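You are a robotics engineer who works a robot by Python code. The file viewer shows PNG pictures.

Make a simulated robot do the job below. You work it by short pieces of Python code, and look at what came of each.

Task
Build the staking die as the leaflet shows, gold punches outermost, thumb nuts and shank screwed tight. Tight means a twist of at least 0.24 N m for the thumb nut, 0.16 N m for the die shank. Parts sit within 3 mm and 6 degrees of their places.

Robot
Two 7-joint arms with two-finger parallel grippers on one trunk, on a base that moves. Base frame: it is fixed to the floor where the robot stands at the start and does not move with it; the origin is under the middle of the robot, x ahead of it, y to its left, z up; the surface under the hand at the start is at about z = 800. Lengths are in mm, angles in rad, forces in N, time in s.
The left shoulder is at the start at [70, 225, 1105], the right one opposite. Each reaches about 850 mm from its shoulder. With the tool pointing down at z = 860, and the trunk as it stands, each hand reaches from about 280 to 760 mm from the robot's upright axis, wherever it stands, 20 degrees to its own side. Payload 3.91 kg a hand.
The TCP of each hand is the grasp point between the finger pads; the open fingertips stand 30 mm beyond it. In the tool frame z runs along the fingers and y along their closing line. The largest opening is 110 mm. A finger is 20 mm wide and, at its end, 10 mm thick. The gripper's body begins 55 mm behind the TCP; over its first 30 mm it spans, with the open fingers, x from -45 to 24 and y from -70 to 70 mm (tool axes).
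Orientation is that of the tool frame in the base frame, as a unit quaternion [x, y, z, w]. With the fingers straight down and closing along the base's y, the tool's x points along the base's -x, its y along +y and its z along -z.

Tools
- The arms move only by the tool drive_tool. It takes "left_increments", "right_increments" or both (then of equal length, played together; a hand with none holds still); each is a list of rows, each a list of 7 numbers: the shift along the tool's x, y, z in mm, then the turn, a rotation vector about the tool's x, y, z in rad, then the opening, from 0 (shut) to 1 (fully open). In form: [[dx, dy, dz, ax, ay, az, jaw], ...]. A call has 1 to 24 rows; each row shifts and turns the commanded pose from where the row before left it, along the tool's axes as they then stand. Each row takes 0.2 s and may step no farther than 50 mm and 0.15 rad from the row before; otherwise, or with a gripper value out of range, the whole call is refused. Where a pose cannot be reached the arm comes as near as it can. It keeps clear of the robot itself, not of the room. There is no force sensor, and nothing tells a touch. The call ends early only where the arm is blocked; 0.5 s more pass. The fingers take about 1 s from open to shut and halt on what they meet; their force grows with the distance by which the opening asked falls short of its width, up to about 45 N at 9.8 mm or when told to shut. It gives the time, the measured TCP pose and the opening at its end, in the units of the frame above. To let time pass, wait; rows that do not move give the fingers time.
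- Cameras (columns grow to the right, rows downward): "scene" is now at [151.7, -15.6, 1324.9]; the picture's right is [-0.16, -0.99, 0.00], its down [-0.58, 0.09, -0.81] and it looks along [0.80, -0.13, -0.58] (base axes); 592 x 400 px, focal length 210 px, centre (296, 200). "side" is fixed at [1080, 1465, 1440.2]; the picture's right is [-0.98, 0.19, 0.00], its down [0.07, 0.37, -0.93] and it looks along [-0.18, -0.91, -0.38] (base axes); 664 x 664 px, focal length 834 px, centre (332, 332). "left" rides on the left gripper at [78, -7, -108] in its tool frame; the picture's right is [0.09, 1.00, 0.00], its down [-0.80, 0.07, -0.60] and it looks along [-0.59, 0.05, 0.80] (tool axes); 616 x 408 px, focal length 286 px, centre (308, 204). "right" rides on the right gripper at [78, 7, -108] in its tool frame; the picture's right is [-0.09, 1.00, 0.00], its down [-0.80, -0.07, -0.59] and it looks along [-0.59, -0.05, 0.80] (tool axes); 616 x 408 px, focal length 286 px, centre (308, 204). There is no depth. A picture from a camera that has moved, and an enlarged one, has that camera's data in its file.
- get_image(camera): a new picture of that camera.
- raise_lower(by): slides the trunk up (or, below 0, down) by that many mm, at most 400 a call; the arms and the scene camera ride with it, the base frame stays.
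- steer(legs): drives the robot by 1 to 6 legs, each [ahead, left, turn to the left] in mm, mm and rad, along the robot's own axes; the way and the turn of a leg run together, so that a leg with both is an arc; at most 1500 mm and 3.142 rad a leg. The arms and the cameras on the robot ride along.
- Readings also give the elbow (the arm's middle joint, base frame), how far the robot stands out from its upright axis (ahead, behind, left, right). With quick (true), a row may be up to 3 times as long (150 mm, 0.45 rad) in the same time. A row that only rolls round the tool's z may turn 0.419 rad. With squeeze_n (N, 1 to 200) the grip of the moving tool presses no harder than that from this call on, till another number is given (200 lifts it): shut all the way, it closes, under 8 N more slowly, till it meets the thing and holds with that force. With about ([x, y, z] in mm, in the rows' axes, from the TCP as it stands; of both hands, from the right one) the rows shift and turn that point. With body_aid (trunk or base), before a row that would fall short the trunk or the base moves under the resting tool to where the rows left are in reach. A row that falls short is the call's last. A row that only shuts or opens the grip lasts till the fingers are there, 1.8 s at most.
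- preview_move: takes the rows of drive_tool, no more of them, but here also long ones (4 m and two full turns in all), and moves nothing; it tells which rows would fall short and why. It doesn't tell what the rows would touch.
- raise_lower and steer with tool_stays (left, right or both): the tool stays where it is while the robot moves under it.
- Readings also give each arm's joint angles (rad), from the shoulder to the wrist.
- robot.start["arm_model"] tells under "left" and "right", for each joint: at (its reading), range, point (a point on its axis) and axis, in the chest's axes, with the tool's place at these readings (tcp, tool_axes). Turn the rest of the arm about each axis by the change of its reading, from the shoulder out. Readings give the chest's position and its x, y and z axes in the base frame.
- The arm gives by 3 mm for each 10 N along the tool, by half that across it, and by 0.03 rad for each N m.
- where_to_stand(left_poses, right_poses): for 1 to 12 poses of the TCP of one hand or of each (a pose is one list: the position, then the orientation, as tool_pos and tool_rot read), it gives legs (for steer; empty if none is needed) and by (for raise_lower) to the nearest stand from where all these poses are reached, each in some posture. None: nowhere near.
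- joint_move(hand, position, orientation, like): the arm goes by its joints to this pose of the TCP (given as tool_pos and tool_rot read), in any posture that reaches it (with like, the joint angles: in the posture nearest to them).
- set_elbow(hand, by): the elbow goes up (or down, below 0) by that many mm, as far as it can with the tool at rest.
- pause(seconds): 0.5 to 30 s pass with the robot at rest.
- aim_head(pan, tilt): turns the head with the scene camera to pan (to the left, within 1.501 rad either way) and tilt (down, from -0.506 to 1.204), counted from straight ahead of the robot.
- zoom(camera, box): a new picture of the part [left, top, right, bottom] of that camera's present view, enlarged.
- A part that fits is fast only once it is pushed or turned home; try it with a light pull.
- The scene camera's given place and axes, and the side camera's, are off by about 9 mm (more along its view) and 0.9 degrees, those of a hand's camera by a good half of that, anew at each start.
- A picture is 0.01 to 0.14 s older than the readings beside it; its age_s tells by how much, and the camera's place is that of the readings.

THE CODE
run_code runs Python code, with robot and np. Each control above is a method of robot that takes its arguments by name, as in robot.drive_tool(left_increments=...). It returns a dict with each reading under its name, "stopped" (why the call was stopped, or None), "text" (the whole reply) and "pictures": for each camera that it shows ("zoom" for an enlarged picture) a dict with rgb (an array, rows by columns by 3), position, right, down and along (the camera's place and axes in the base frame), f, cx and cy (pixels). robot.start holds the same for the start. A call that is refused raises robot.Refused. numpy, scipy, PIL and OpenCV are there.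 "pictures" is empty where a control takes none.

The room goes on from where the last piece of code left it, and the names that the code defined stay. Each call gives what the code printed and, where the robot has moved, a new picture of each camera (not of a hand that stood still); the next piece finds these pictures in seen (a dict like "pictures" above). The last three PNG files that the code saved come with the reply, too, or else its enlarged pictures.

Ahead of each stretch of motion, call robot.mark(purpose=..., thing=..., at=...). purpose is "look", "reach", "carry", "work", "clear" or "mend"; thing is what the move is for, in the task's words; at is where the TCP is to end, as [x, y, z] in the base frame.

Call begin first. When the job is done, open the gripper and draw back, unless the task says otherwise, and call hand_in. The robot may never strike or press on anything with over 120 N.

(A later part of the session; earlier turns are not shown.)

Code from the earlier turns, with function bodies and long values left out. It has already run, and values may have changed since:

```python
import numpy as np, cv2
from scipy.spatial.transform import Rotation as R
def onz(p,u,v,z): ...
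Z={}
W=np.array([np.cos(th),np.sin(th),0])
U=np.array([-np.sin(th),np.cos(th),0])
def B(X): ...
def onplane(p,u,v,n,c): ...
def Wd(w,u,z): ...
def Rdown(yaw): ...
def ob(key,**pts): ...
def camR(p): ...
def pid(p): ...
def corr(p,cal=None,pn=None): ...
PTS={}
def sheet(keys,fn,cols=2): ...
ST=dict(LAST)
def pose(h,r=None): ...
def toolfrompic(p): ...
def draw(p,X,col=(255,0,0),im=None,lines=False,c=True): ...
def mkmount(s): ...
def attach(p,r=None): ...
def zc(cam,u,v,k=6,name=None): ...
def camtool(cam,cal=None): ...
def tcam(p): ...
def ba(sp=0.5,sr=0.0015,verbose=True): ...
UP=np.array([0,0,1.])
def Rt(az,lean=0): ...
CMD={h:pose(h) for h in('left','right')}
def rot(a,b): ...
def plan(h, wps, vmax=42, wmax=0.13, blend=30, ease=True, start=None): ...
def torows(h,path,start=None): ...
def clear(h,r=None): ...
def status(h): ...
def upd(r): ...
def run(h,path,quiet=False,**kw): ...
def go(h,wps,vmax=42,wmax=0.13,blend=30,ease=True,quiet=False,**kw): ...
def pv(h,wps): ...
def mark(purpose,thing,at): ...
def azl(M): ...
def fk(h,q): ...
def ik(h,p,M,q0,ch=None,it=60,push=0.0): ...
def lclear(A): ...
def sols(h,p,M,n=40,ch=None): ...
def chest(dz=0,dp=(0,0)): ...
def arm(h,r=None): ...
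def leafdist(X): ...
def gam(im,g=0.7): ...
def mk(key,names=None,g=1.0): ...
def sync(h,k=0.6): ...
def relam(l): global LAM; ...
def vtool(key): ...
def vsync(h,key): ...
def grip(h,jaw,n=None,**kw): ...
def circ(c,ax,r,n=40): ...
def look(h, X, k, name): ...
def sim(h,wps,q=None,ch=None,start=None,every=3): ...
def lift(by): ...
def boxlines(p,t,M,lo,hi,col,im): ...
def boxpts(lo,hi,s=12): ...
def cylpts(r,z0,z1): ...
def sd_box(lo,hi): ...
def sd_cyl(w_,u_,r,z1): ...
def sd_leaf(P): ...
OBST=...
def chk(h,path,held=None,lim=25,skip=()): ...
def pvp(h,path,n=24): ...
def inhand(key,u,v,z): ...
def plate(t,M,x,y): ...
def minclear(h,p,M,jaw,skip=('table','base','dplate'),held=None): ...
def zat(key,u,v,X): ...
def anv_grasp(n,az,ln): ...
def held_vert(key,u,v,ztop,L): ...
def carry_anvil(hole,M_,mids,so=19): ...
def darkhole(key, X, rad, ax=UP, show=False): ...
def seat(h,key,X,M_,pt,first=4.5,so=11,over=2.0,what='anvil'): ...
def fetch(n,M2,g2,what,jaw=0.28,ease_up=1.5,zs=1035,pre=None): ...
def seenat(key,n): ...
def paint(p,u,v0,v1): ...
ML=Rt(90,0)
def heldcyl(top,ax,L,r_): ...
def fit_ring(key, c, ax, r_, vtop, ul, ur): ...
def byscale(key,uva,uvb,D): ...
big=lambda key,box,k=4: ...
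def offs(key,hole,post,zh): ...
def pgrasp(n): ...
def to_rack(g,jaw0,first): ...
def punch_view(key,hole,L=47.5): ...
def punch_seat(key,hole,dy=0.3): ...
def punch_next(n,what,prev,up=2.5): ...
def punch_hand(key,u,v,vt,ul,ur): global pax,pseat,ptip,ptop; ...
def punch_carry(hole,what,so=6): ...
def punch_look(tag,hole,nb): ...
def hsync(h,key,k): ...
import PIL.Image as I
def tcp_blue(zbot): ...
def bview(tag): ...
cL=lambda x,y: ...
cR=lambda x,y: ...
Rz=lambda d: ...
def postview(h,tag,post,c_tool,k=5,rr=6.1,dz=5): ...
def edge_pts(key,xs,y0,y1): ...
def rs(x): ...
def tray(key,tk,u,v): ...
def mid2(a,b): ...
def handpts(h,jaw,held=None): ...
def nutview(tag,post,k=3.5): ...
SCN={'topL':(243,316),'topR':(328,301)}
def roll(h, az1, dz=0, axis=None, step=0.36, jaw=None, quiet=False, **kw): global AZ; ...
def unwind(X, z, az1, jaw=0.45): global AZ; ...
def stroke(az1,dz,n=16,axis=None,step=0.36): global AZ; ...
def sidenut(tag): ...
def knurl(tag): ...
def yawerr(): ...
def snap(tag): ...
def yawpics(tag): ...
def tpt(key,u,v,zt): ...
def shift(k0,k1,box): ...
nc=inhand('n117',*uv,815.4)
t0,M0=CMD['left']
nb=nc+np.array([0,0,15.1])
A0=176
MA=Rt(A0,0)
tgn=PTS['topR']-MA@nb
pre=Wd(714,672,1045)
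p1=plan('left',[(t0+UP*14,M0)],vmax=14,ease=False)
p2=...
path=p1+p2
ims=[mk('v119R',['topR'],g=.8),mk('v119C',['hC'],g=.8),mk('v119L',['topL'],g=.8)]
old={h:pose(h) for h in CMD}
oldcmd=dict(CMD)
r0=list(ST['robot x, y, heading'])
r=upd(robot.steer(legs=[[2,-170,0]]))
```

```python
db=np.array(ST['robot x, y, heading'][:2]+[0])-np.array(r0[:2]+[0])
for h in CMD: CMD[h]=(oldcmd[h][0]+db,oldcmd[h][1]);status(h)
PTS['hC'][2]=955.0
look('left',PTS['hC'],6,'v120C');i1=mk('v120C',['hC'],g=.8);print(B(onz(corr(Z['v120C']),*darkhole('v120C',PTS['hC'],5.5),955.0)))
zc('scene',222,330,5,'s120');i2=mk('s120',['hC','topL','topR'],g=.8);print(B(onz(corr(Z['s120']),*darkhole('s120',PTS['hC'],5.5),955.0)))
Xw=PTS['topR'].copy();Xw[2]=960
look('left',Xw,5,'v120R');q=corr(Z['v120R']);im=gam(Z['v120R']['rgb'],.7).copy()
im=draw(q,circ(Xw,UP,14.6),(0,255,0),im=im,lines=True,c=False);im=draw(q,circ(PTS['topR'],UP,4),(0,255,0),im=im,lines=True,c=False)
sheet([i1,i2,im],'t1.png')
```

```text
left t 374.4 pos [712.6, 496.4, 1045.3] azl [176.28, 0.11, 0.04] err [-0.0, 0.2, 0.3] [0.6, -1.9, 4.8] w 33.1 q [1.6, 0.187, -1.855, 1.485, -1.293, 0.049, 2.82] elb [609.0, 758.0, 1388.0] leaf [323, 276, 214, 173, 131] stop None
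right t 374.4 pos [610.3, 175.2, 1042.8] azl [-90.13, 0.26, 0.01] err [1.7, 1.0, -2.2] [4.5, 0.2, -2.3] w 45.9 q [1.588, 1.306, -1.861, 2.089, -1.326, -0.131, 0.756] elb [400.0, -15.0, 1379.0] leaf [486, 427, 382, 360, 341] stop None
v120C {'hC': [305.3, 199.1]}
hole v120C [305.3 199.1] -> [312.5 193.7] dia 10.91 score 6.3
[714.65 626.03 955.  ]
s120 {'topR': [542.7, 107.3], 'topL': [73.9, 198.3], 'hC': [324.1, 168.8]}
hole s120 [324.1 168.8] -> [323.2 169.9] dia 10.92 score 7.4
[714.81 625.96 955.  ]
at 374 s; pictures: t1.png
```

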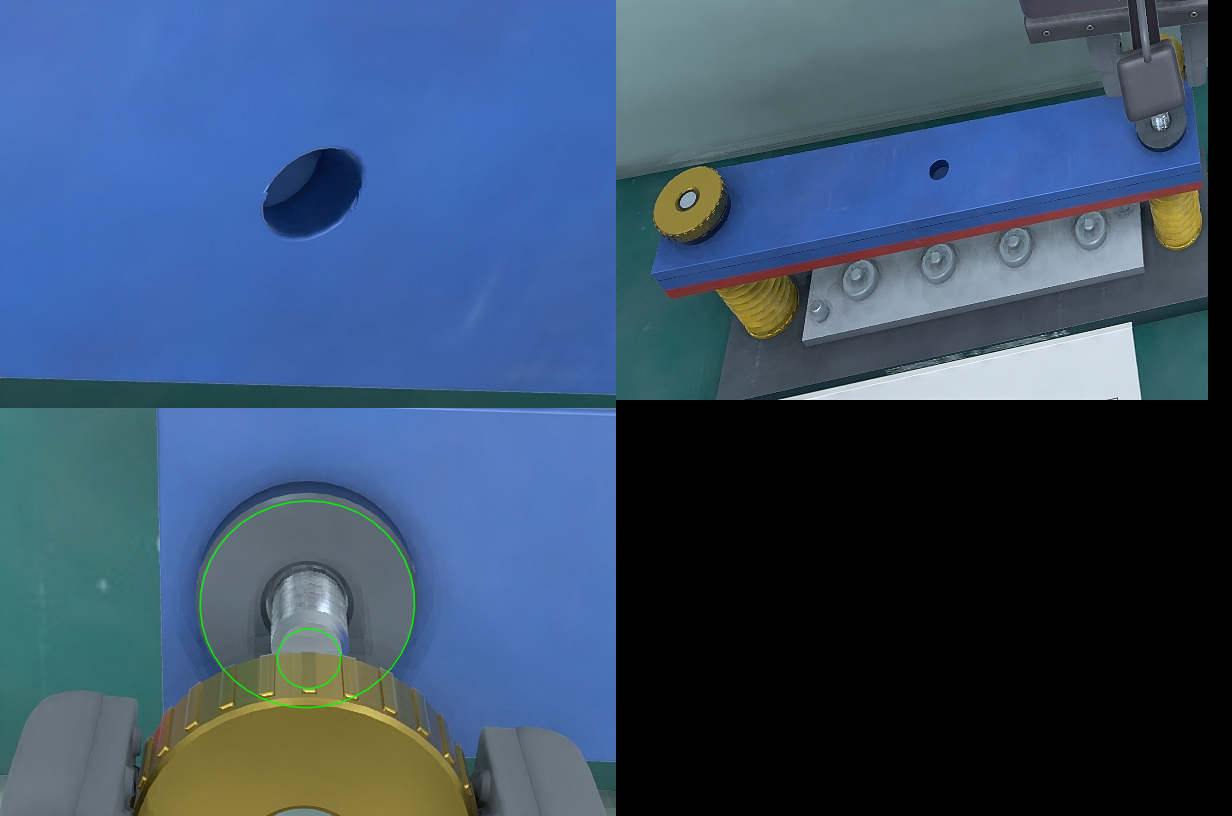

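```python
ob('v120C',hC=(312.5,193.7));ob('s120',hC=(323.2,169.9),topL=(71.5,199.5))
XR=PTS['topR']-W*0.5;tgn=XR-MA@nb
SCN['topR']=(272,313)
go('left',[(tgn+UP*16,MA),(tgn+UP*3,MA)],vmax=11,blend=3)
nutview('121','topR')
```

```text
left t 376.3 pos [714.0, 500.2, 1011.7] azl [176.28, 0.11, 0.04] err [-0.0, 2.4, -0.2] [0.6, -1.9, 4.8] w 33.1 q [1.539, 0.176, -1.888, 1.44, -1.243, 0.007, 2.791] elb [610.0, 755.0, 1368.0] leaf [305, 248, 189, 153, 131] stop None
tool [ 714.01  500.31 1011.33] [176.39, 0.07, 0.03] nut bottom - post top [-0.44  2.49  2.41]
at 376 s; pictures: scene, left, side, t1.png
```

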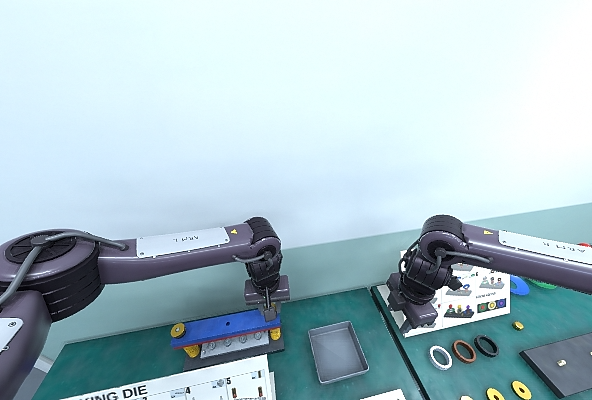

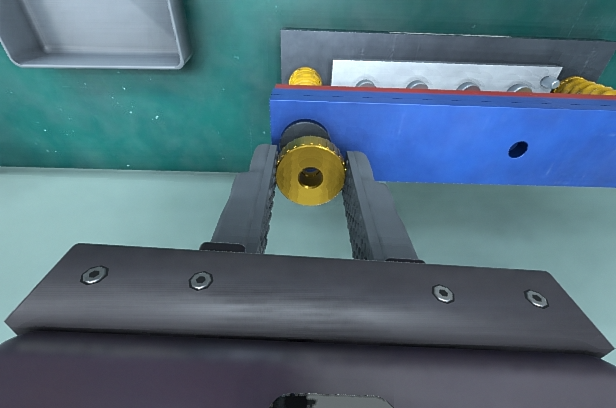

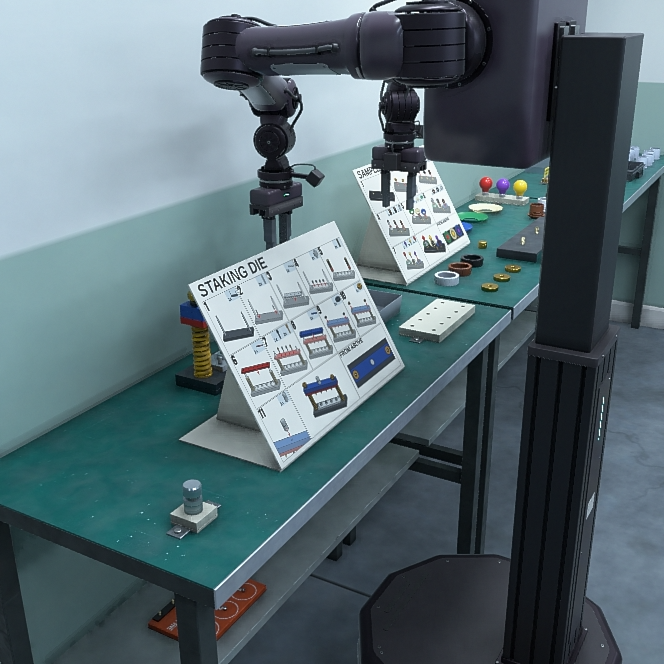

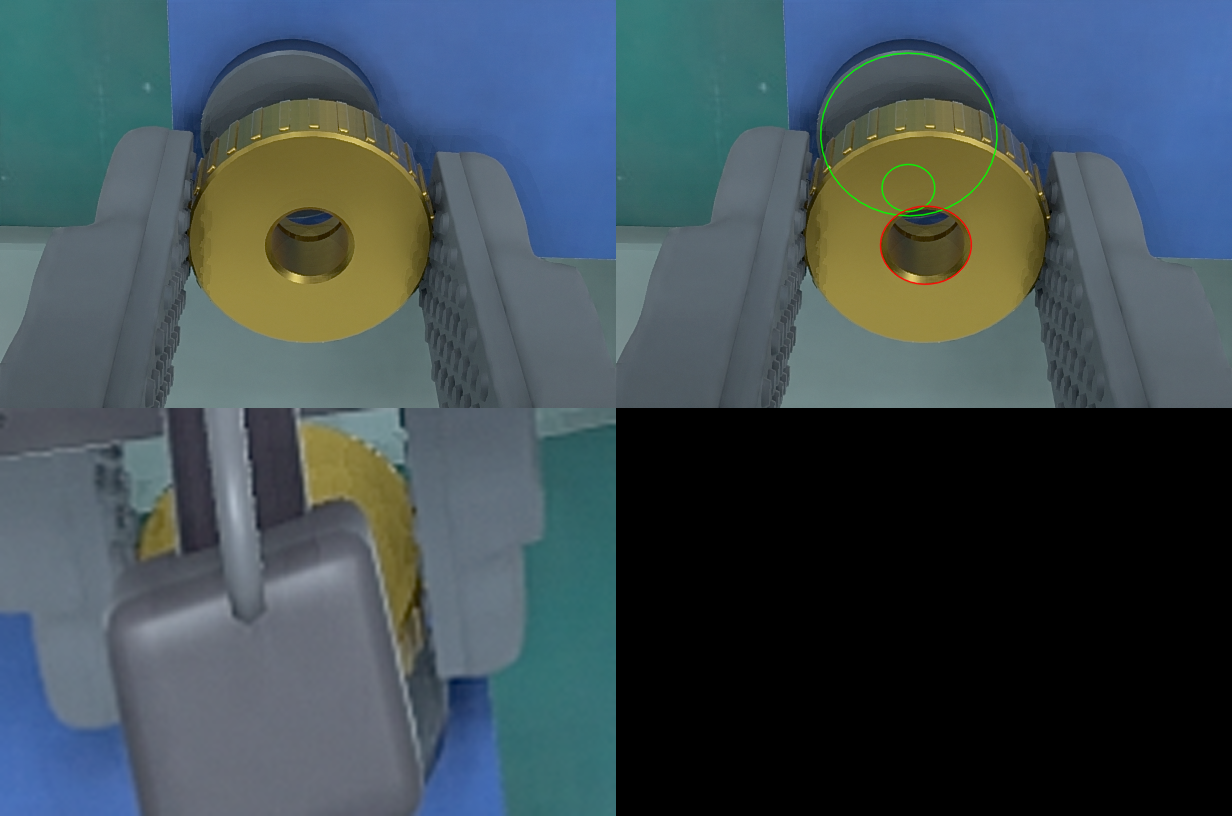

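```python
t,M=vtool('n121');c,Mc=CMD['left'];CMD['left']=(c+0.6*(t-c),Mc)
go('left',[(tgn+UP*2.2-U*0.1,MA)],vmax=2,blend=0.5)
look('left',XR,3,'n122');t,M=vtool('n122');e=B(t+M@nb-XR);print('off',e)
if np.hypot(e[0],e[1])<1.3:
    c,Mc=CMD['left'];d=-(W*e[0]+U*e[1])*0.5
    go('left',[(c+d-UP*2,Mc),(tgn+d-U*0.1-UP*6.5,Mc)],vmax=3,blend=0.5)
    if B(pose('left')[0]-CMD['left'][0])[2]<2.5:
        c,Mc=CMD['left'];go('left',[(c-UP*4.5,Mc)],vmax=3,blend=0.5)
nutview('123','topR')
```

```text
left t 376.8 pos [713.9, 497.7, 1011.4] azl [176.28, 0.11, 0.04] err [-0.1, -0.0, 0.3] [0.6, -1.9, 4.8] w 33.1 q [1.538, 0.171, -1.887, 1.433, -1.244, 0.009, 2.791] elb [615.0, 753.0, 1366.0] leaf [304, 249, 189, 154, 131] stop None
off [-0.09 -0.14  2.7 ]
left t 377.8 pos [715.6, 497.9, 1004.1] azl [176.28, 0.0, 0.0] err [1.6, 0.1, 1.7] [0.0, 0.0, 4.8] w 33.1 q [1.522, 0.164, -1.895, 1.415, -1.232, 0.002, 2.78] elb [612.0, 750.0, 1366.0] leaf [300, 242, 183, 150, 132] stop None
left t 378.6 pos [715.2, 497.8, 999.8] azl [176.53, 0.0, 0.0] err [1.1, 0.0, 1.9] [0.0, 0.0, 9.3] w 32.9 q [1.517, 0.164, -1.897, 1.41, -1.227, -0.002, 2.775] elb [614.0, 748.0, 1361.0] leaf [299, 240, 182, 149, 132] stop None
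tool [ 715.09  497.37 1000.54] [176.44, -0.04, -0.05] nut bottom - post top [ 0.57 -0.49 -8.38]
at 379 s; pictures: scene, left, side, t1.png
```

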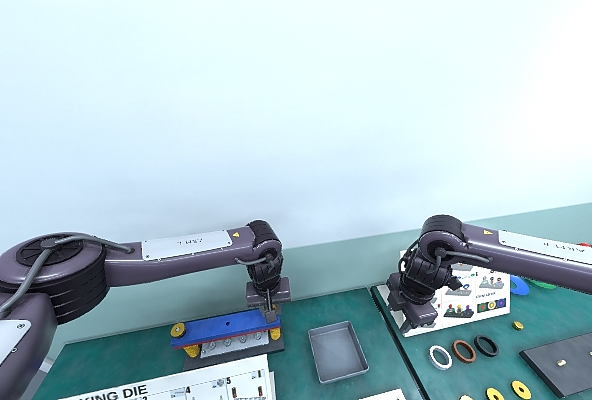

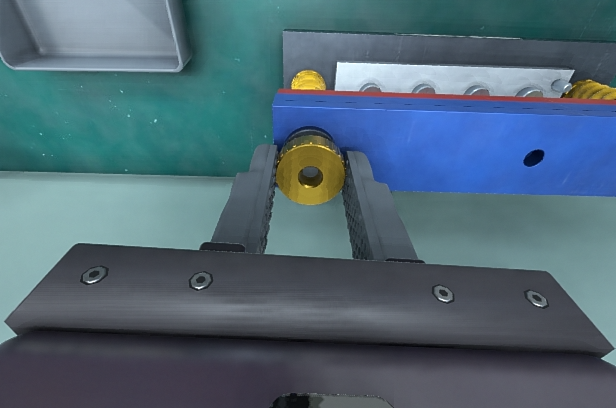

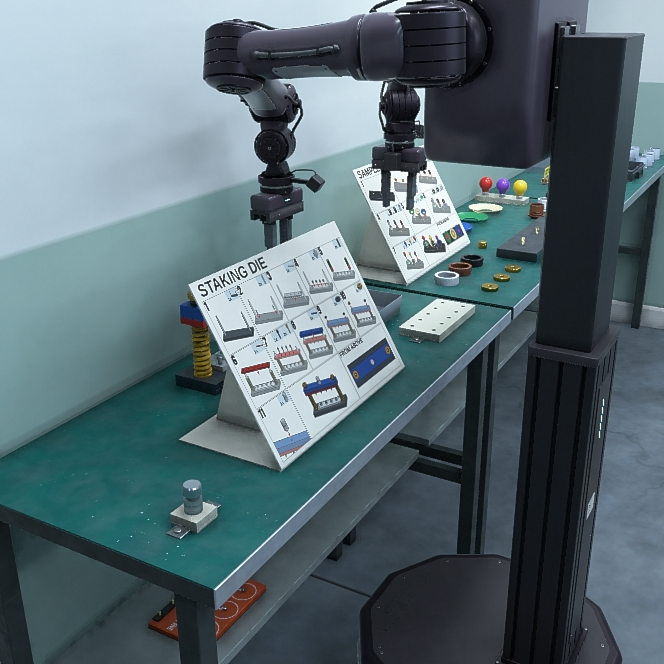

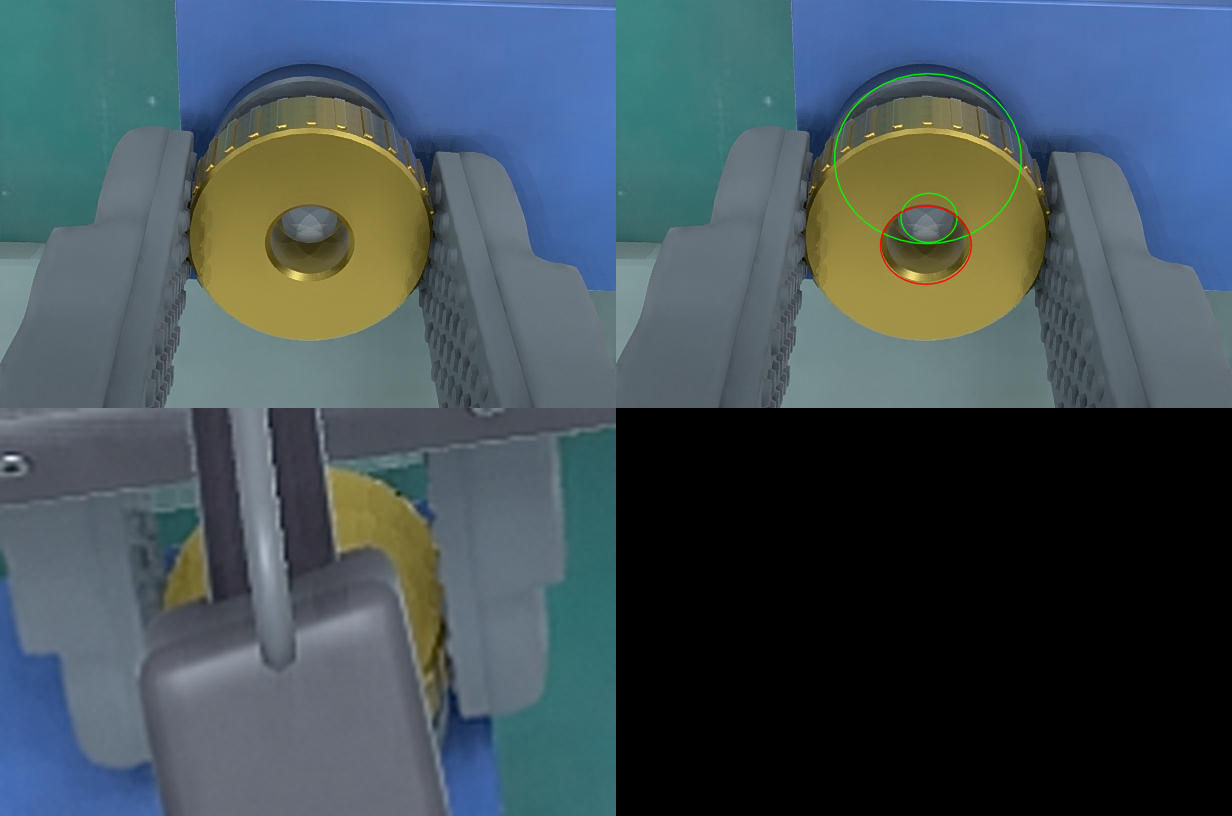

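```python
AZ=A0;c,Mc=CMD['left']
pth=[(c,Rt(a,0),0.3) for a in range(176,-155,-5)];chk('left',pth,lim=20)
CMD['left']=(c,Mc)
mark('work','thumb nut',c-UP*1.5)
roll('left',-152,dz=-1.6,axis=nc,step=0.33,squeeze_n=20)
nutview('124','topR')
```

```text
near: {'fing-postR': (8.0, 11), 'fing-blue': (13.6, 0), 'cam-wall': (16.4, 38)} rows 67
left t 382.8 pos [712.9, 498.1, 997.4] azl [-151.66, -0.13, 0.1] err [-1.2, 0.3, 1.1] [0.5, 2.8, 6.0] w 32.5 q [1.792, 0.009, -2.307, 1.494, -0.846, 0.276, -2.704] elb [608.0, 713.0, 1438.0] leaf [362, 225, 179, 146, 130] stop None
tool [712.98 497.86 997.01] [-151.72, -0.21, 0.08] nut bottom - post top [ -1.66   0.01 -11.9 ]
at 383 s; pictures: scene, left, side, t1.png
```

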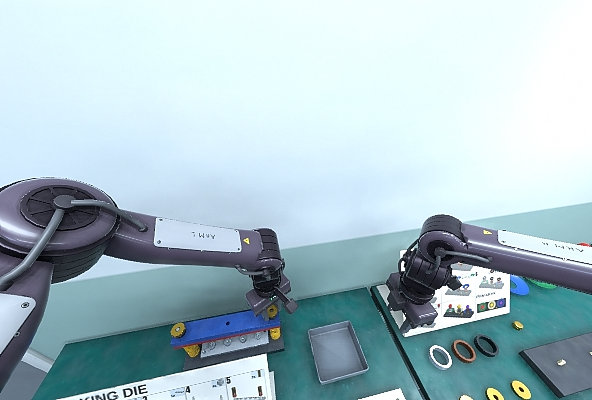

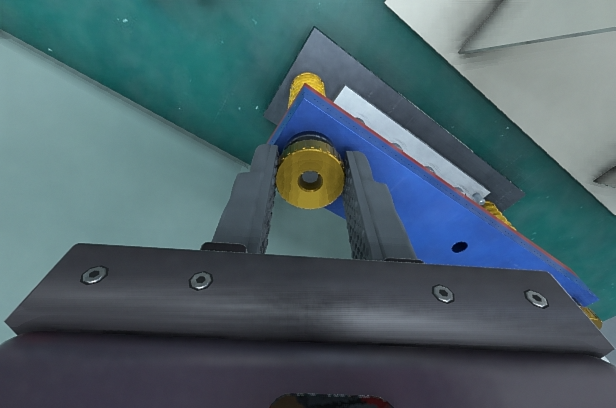

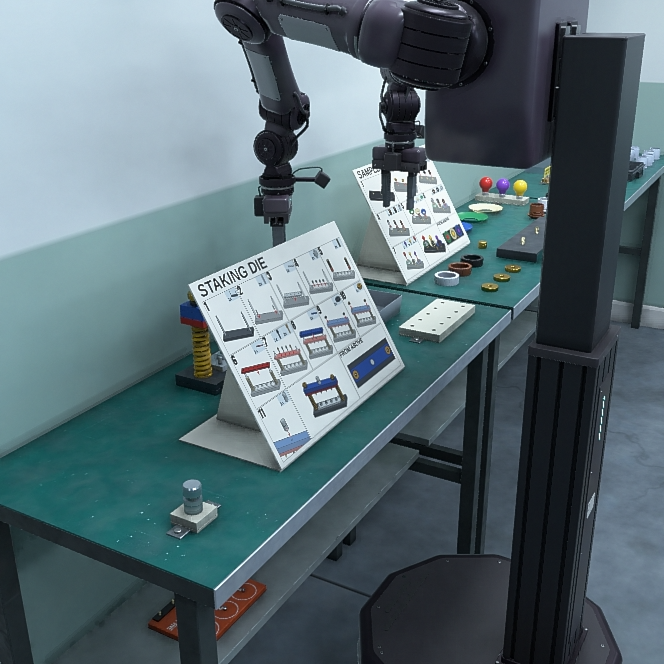

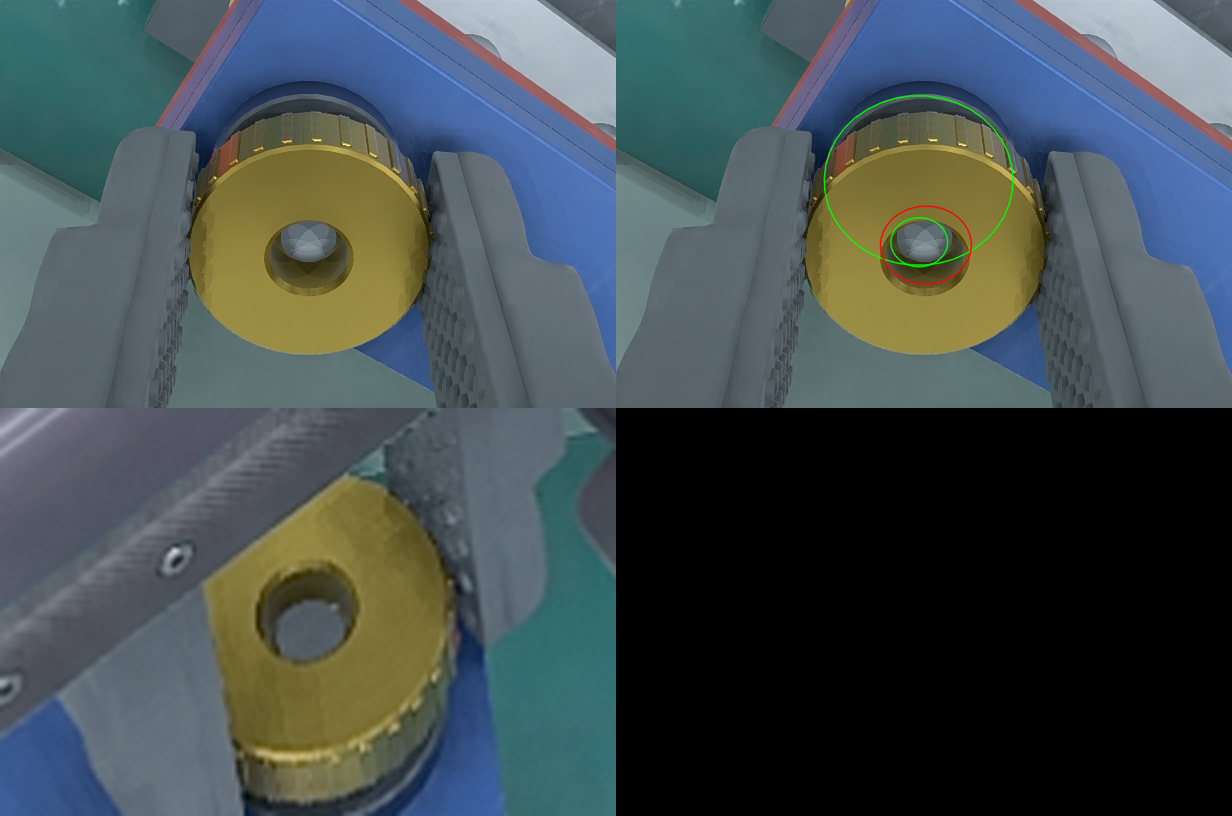

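```python
XR=Wd(714.4,497.8,976.8);zc_=997.6
for i in range(3):
    mark('work','thumb nut',np.array([XR[0],XR[1],zc_-1.35]))
    unwind(XR,zc_,178)
    stroke(-152,-1.35,n=20);zc_-=1.35
nutview('125','topR')
```

```text
left t 386.8 pos [715.0, 499.0, 998.7] azl [178.75, -0.23, 0.28] err [0.6, 1.2, 1.1] [5.0, 3.9, 13.0] w 49.7 q [1.403, 0.185, -1.749, 1.37, -1.337, -0.122, 2.745] elb [609.0, 758.0, 1334.0] leaf [270, 242, 181, 148, 132] stop None
left t 392.0 pos [714.1, 496.8, 997.5] azl [-151.54, -0.13, 0.1] err [-0.3, -1.0, 1.2] [0.5, 2.8, 8.0] w 32.5 q [1.805, -0.007, -2.34, 1.494, -0.81, 0.288, -2.684] elb [608.0, 703.0, 1445.0] leaf [367, 224, 179, 147, 131] stop None
left t 396.2 pos [714.6, 498.3, 996.9] azl [178.64, 0.07, 0.15] err [0.2, 0.5, 0.6] [2.6, -1.2, 11.2] w 49.4 q [1.426, 0.18, -1.777, 1.379, -1.316, -0.103, 2.759] elb [606.0, 754.0, 1334.0] leaf [273, 240, 179, 147, 131] stop None
left t 401.5 pos [714.3, 498.3, 995.9] azl [-151.66, -0.01, 0.11] err [-0.1, 0.5, 1.0] [1.6, 1.1, 6.0] w 32.5 q [1.801, 0.003, -2.32, 1.496, -0.838, 0.278, -2.695] elb [608.0, 710.0, 1438.0] leaf [361, 223, 179, 147, 132] stop None
left t 405.7 pos [715.4, 499.1, 994.8] azl [178.64, -0.19, 0.17] err [1.0, 1.3, -0.1] [3.1, 3.2, 11.2] w 49.1 q [1.41, 0.183, -1.752, 1.37, -1.335, -0.113, 2.745] elb [607.0, 757.0, 1332.0] leaf [266, 239, 179, 147, 132] stop None
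left t 411.0 pos [714.8, 498.5, 993.9] azl [-151.77, -0.13, 0.1] err [0.4, 0.7, 0.4] [0.5, 2.8, 4.0] w 32.5 q [1.81, -0.01, -2.344, 1.499, -0.808, 0.288, -2.681] elb [610.0, 705.0, 1440.0] leaf [363, 220, 176, 145, 131] stop None
tool [715.   498.67 994.17] [-151.8, -0.12, 0.09] nut bottom - post top [  0.39   0.85 -14.74]
at 411 s; pictures: scene, left, side, t1.png
```

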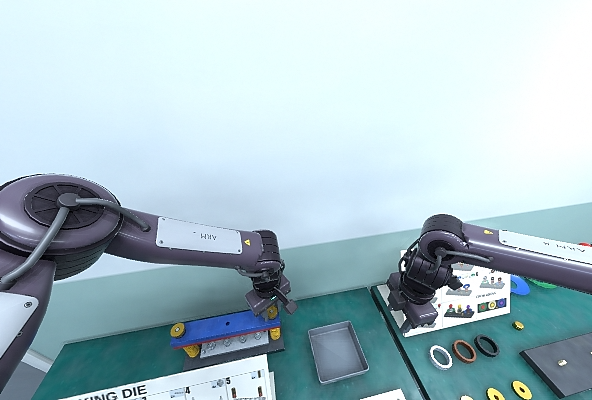

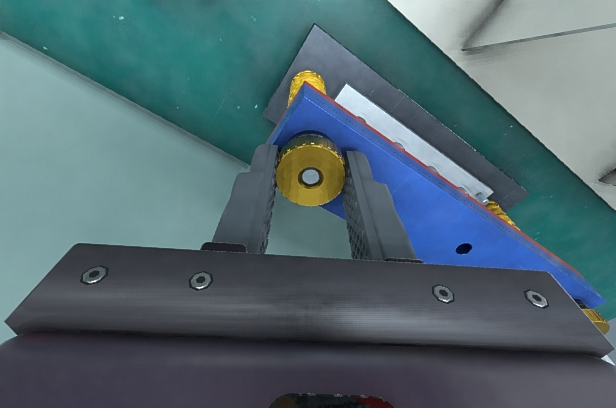

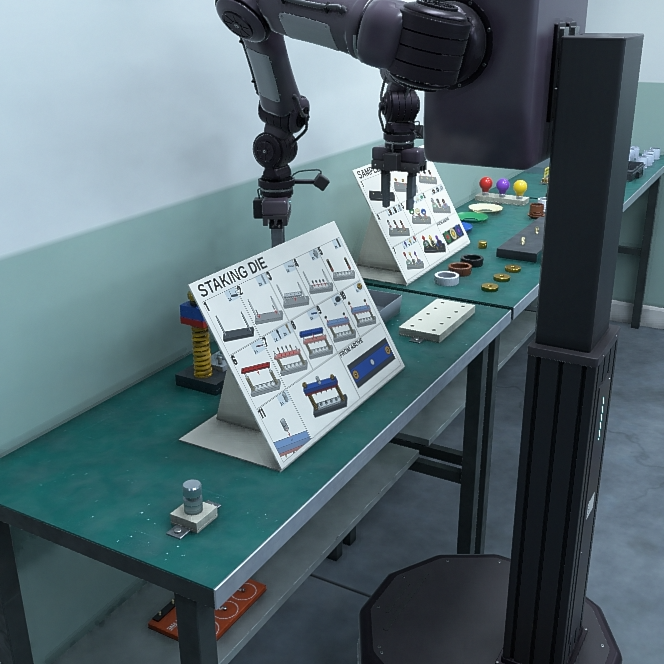

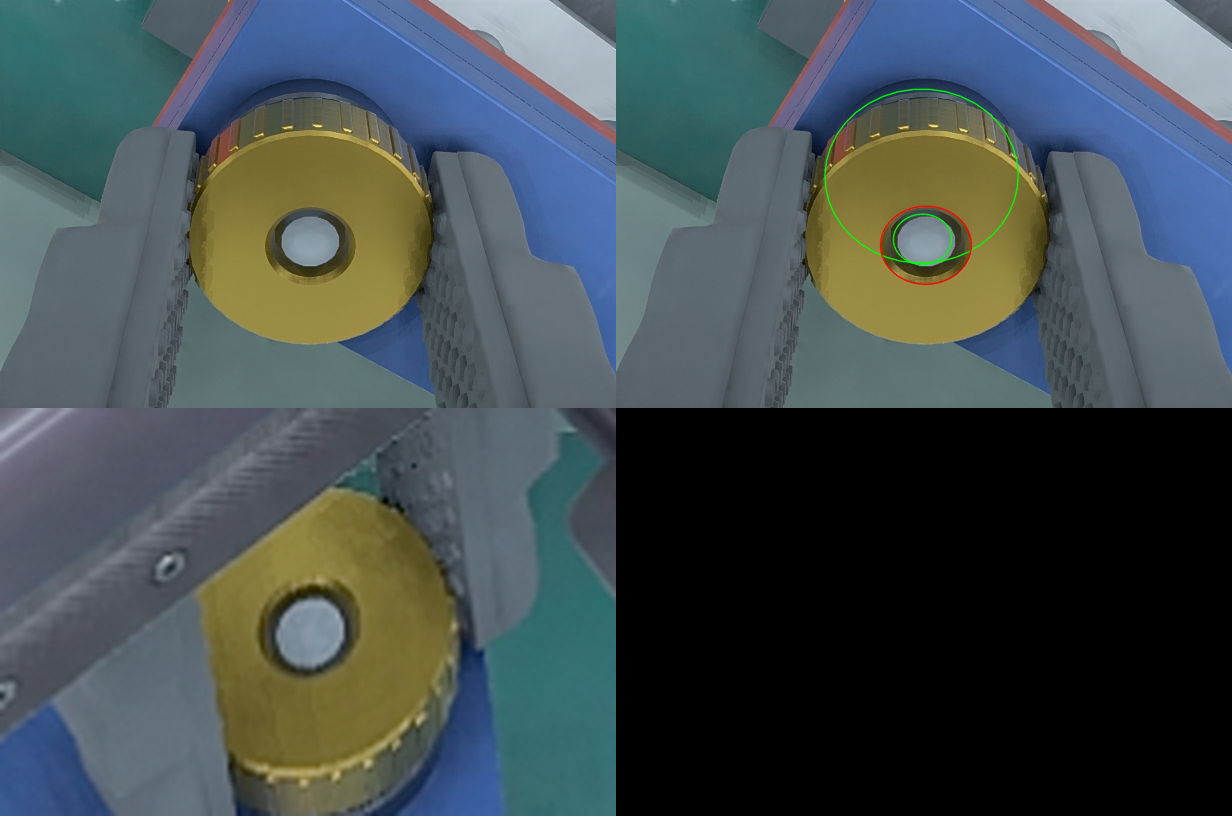

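```python
mark('work','thumb nut',np.array([XR[0],XR[1],zc_-0.6]))
unwind(XR,zc_+0.2,178)
stroke(68,-0.45,n=40,step=0.3)
def vlag(tag):
    knurl(tag);return B(R.from_matrix(vtool('k'+tag)[1]@CMD['left'][1].T).as_rotvec())[2]*1000
log=[(68,yawerr(),vlag('126_68'),ST['left_gripper_width'])];ims=[gam(Z['k126_68']['rgb'],.7)[110:230]]
for a in range(58,-30,-10):
    roll('left',a,dz=-0.04,step=0.1,quiet=True)
    log.append((a,yawerr(),vlag('126_%d'%a),ST['left_gripper_width']));ims.append(gam(Z['k126_%d'%a]['rgb'],.7)[110:230])
    base=np.median([l[2] for l in log[:-1]])
    if log[-1][2]>base+7 or log[-1][3]>log[0][3]+0.5: break
print(np.round(log,1));status('left')
I.fromarray(np.vstack(ims)).save('t3.png')
nutview('127','topR')
```

```text
left t 415.3 pos [715.9, 498.5, 994.1] azl [178.64, 0.17, 0.19] err [1.5, 0.7, 0.4] [3.2, -3.1, 11.2] w 49.6 q [1.374, 0.188, -1.716, 1.363, -1.351, -0.159, 2.731] elb [607.0, 759.0, 1322.0] leaf [258, 236, 176, 145, 132] stop None
left t 418.3 pos [713.5, 496.2, 993.3] azl [68.74, 0.2, -0.17] err [-0.9, -1.6, 0.0] [-2.1, 3.9, 13.0] w 32.1 q [1.609, 0.108, -2.075, 1.424, -1.073, 0.11, 0.974] elb [616.0, 736.0, 1393.0] leaf [326, 229, 176, 145, 131] stop None
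[[ 68.   13.   11.8  32.1]
 [ 58.    9.8   9.1  32.1]
 [ 48.   11.4  11.   32.1]
 [ 38.   15.9  14.1  32.1]
 [ 28.   15.9  16.2  32.1]
 [ 18.   18.4  17.6  32.1]
 [  8.   20.1  19.5  32.1]
 [ -2.   19.3  19.7  32.1]
 [-12.   19.1  18.3  32.1]
 [-22.   20.8  20.2  32.1]]
left t 426.3 pos [712.3, 497.4, 992.5] azl [-20.81, 0.2, 0.12] err [-2.1, -0.4, -0.4] [-0.7, 3.9, 20.8] w 32.1 q [1.731, 0.037, -2.255, 1.468, -0.906, 0.225, -0.471] elb [611.0, 717.0, 1428.0] leaf [352, 222, 175, 144, 130] stop None
tool [713.16 497.96 992.67] [-20.84, 0.17, 0.16] nut bottom - post top [ -1.48  -0.02 -16.25]
at 426 s; pictures: scene, left, side, t3.png, t1.png
```

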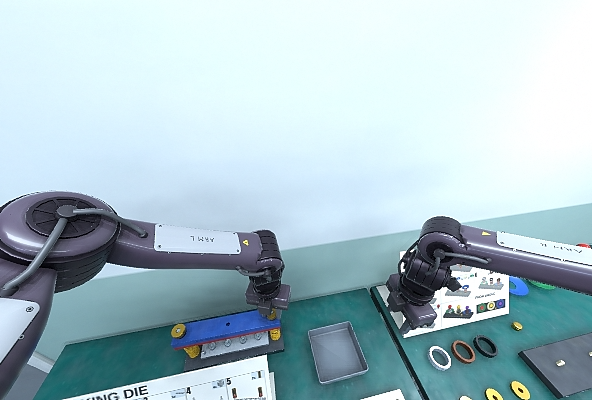

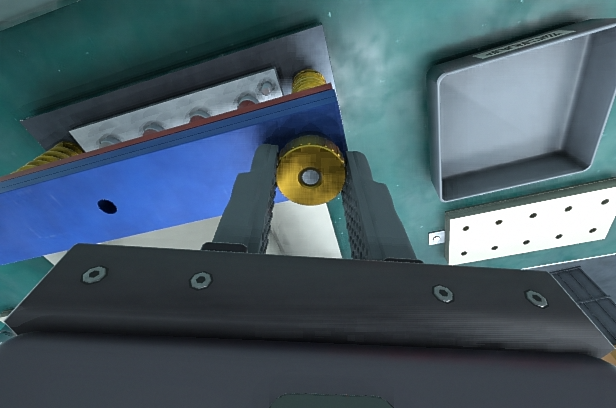

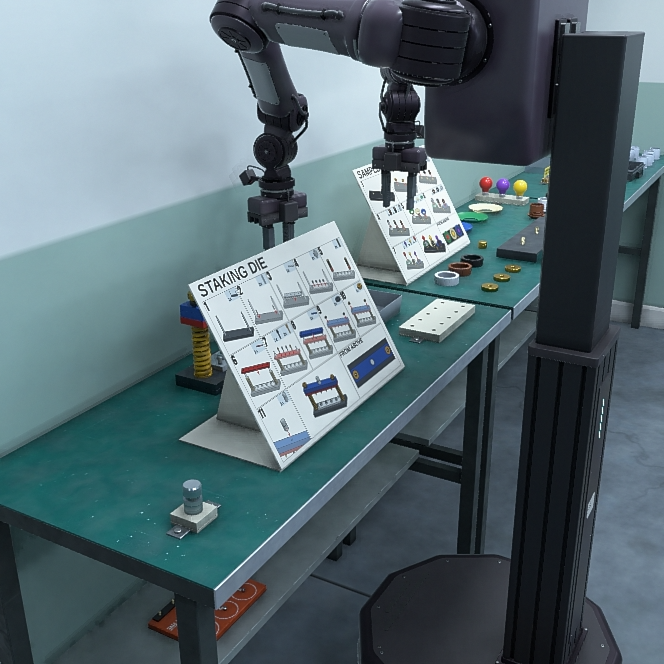

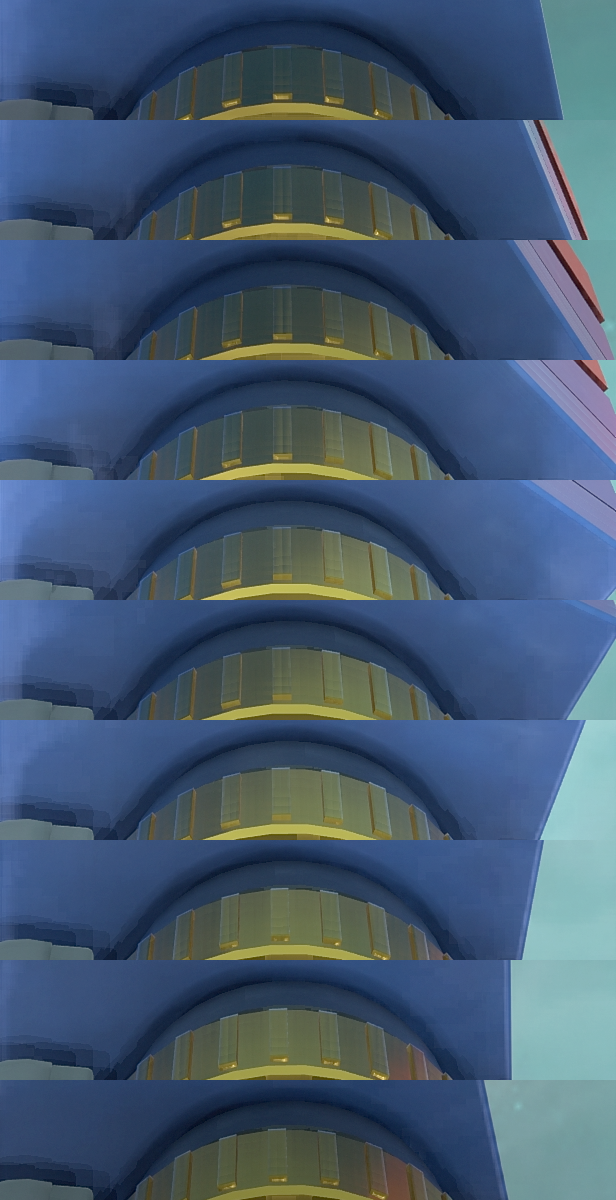

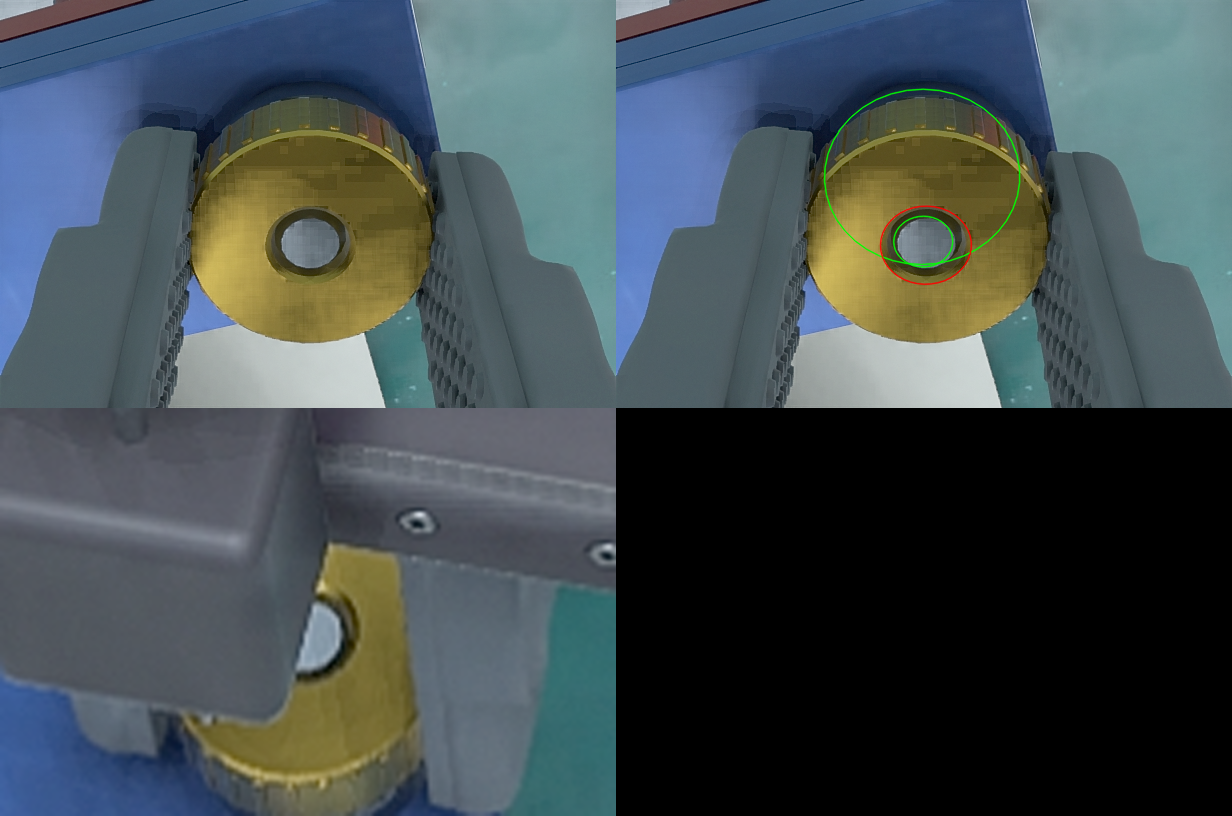

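```python
ims=ims[-1:]
for a in (-45,-68,-90):
    roll('left',a,dz=-0.08,step=0.14,quiet=True)
    log.append((a,yawerr(),vlag('126_%d'%a),ST['left_gripper_width']));ims.append(gam(Z['k126_%d'%a]['rgb'],.7)[110:230])
    if log[-1][2]>25 or log[-1][3]>log[0][3]+0.3: break
print(np.round(log[-4:],1));status('left')
I.fromarray(np.vstack(ims)).save('t3.png')
nutview('128','topR')
zc('scene',222,330,5,'s128f');I.fromarray(mk('s128f',['hC','topL'],g=.8)).save('t2.png')
```

```text
[[-12.   19.1  18.3  32.1]
 [-22.   20.8  20.2  32.1]
 [-45.   21.4  20.6  32.2]
 [-68.   24.1  22.4  32.6]]
left t 428.9 pos [714.4, 497.9, 992.9] azl [-66.62, -0.05, 0.32] err [-0.0, 0.1, 0.1] [-3.0, 4.8, 24.1] w 32.6 q [1.738, 0.042, -2.251, 1.473, -0.906, 0.229, -1.271] elb [610.0, 718.0, 1425.0] leaf [352, 224, 177, 145, 131] stop None
tool [714.59 497.71 993.05] [-66.72, -0.11, 0.28] nut bottom - post top [ -0.08  -0.32 -15.87]
s128f {'topL': [76.0, 197.5], 'hC': [325.7, 168.2]}
at 429 s; pictures: scene, left, side, t3.png, t1.png, t2.png
```

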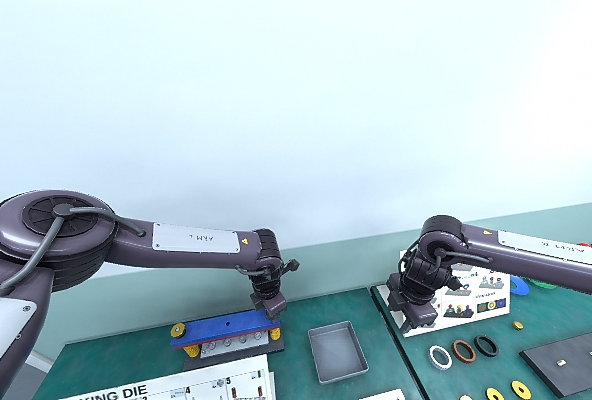

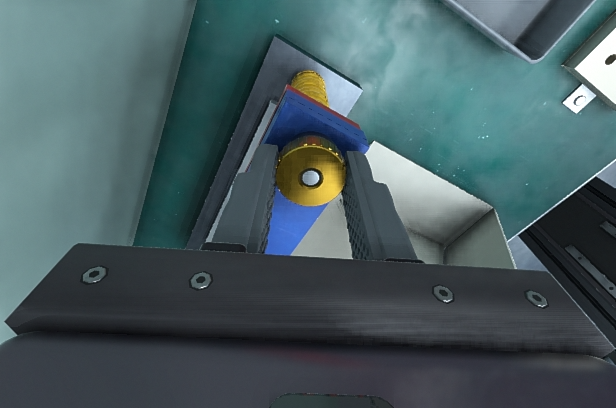

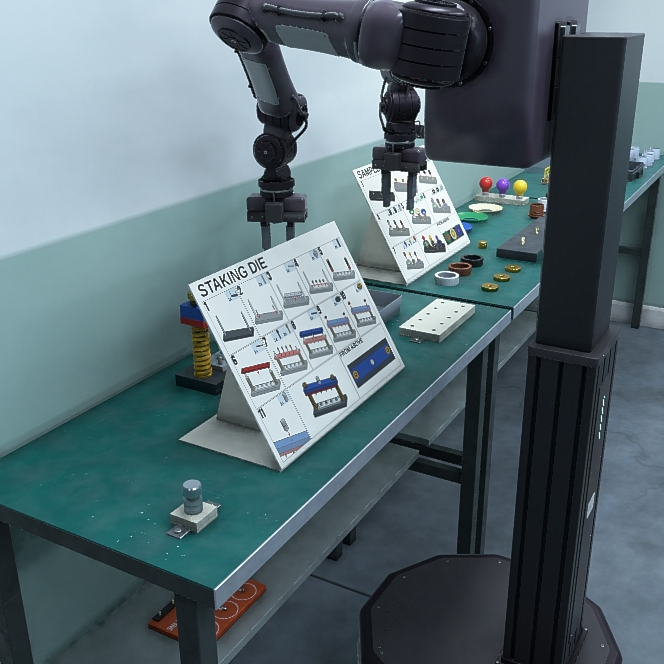

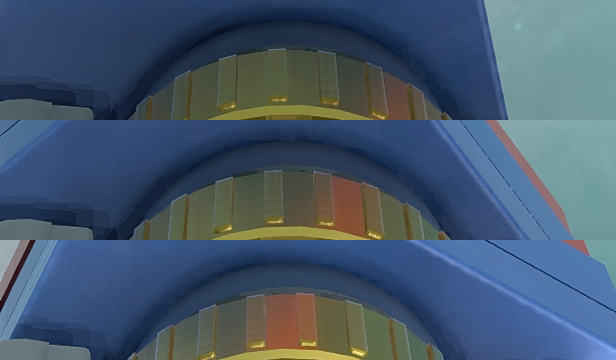

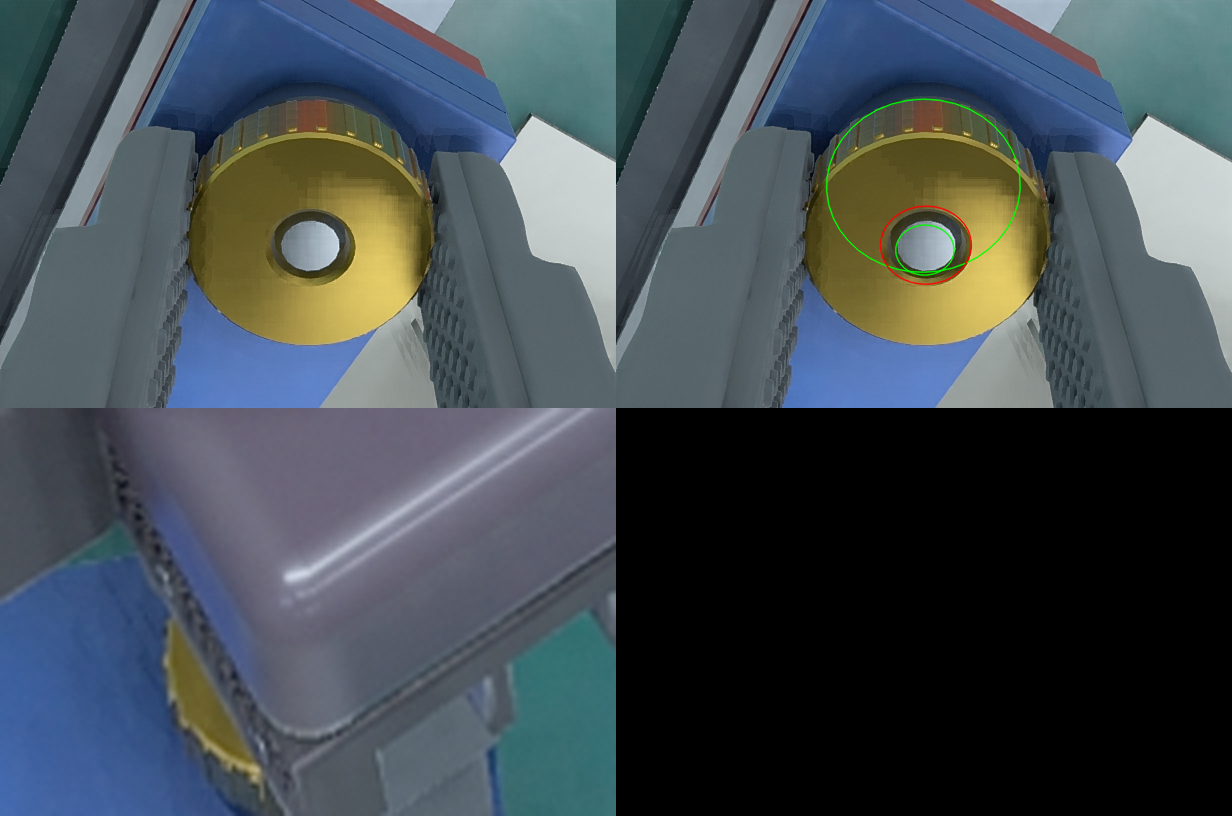

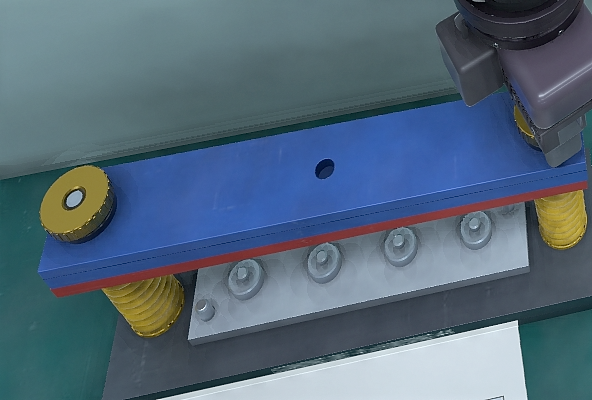

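```python
def grab(tag): 
    zc('left',308,130,1.6,'yy'+tag)
def springback(k0,k1,zt,mask=None):
    # yaw between two hand pictures from tracked points on a level plane below
    a=cv2.cvtColor(np.array(Z[k0]['rgb']),cv2.COLOR_RGB2GRAY);b=cv2.cvtColor(np.array(Z[k1]['rgb']),cv2.COLOR_RGB2GRAY)
    return a,b
y0=yawerr();zc('left',560,100,5,'ya2');zc('left',330,100,5,'yb2');v0=azl(vtool('ya2')[1])
mark('clear','thumb nut',CMD['left'][0]+UP*30)
grip('left',0.45)
zc('left',560,100,5,'ya3');zc('left',330,100,5,'yb3');print('lag',y0,'->',yawerr(),v0,azl(vtool('ya3')[1]))
sheet([Z[k]['rgb'] for k in ['ya2','ya3','yb2','yb3']],'t1.png')
```

```text
left t 429.9 pos [714.8, 499.9, 994.1] azl [-67.19, -0.12, 0.23] err [0.4, 2.1, 1.3] [-3.4, 2.9, 14.1] w 49.4 q [1.742, 0.04, -2.255, 1.471, -0.904, 0.232, -1.281] elb [614.0, 717.0, 1422.0] leaf [351, 224, 178, 147, 133] stop None
lag 24.105279581675678 -> 14.105933762822762 [-66.72, -0.11, 0.28] [-67.3, -0.1, 0.25]
at 430 s; pictures: scene, left, side, t1.png
```

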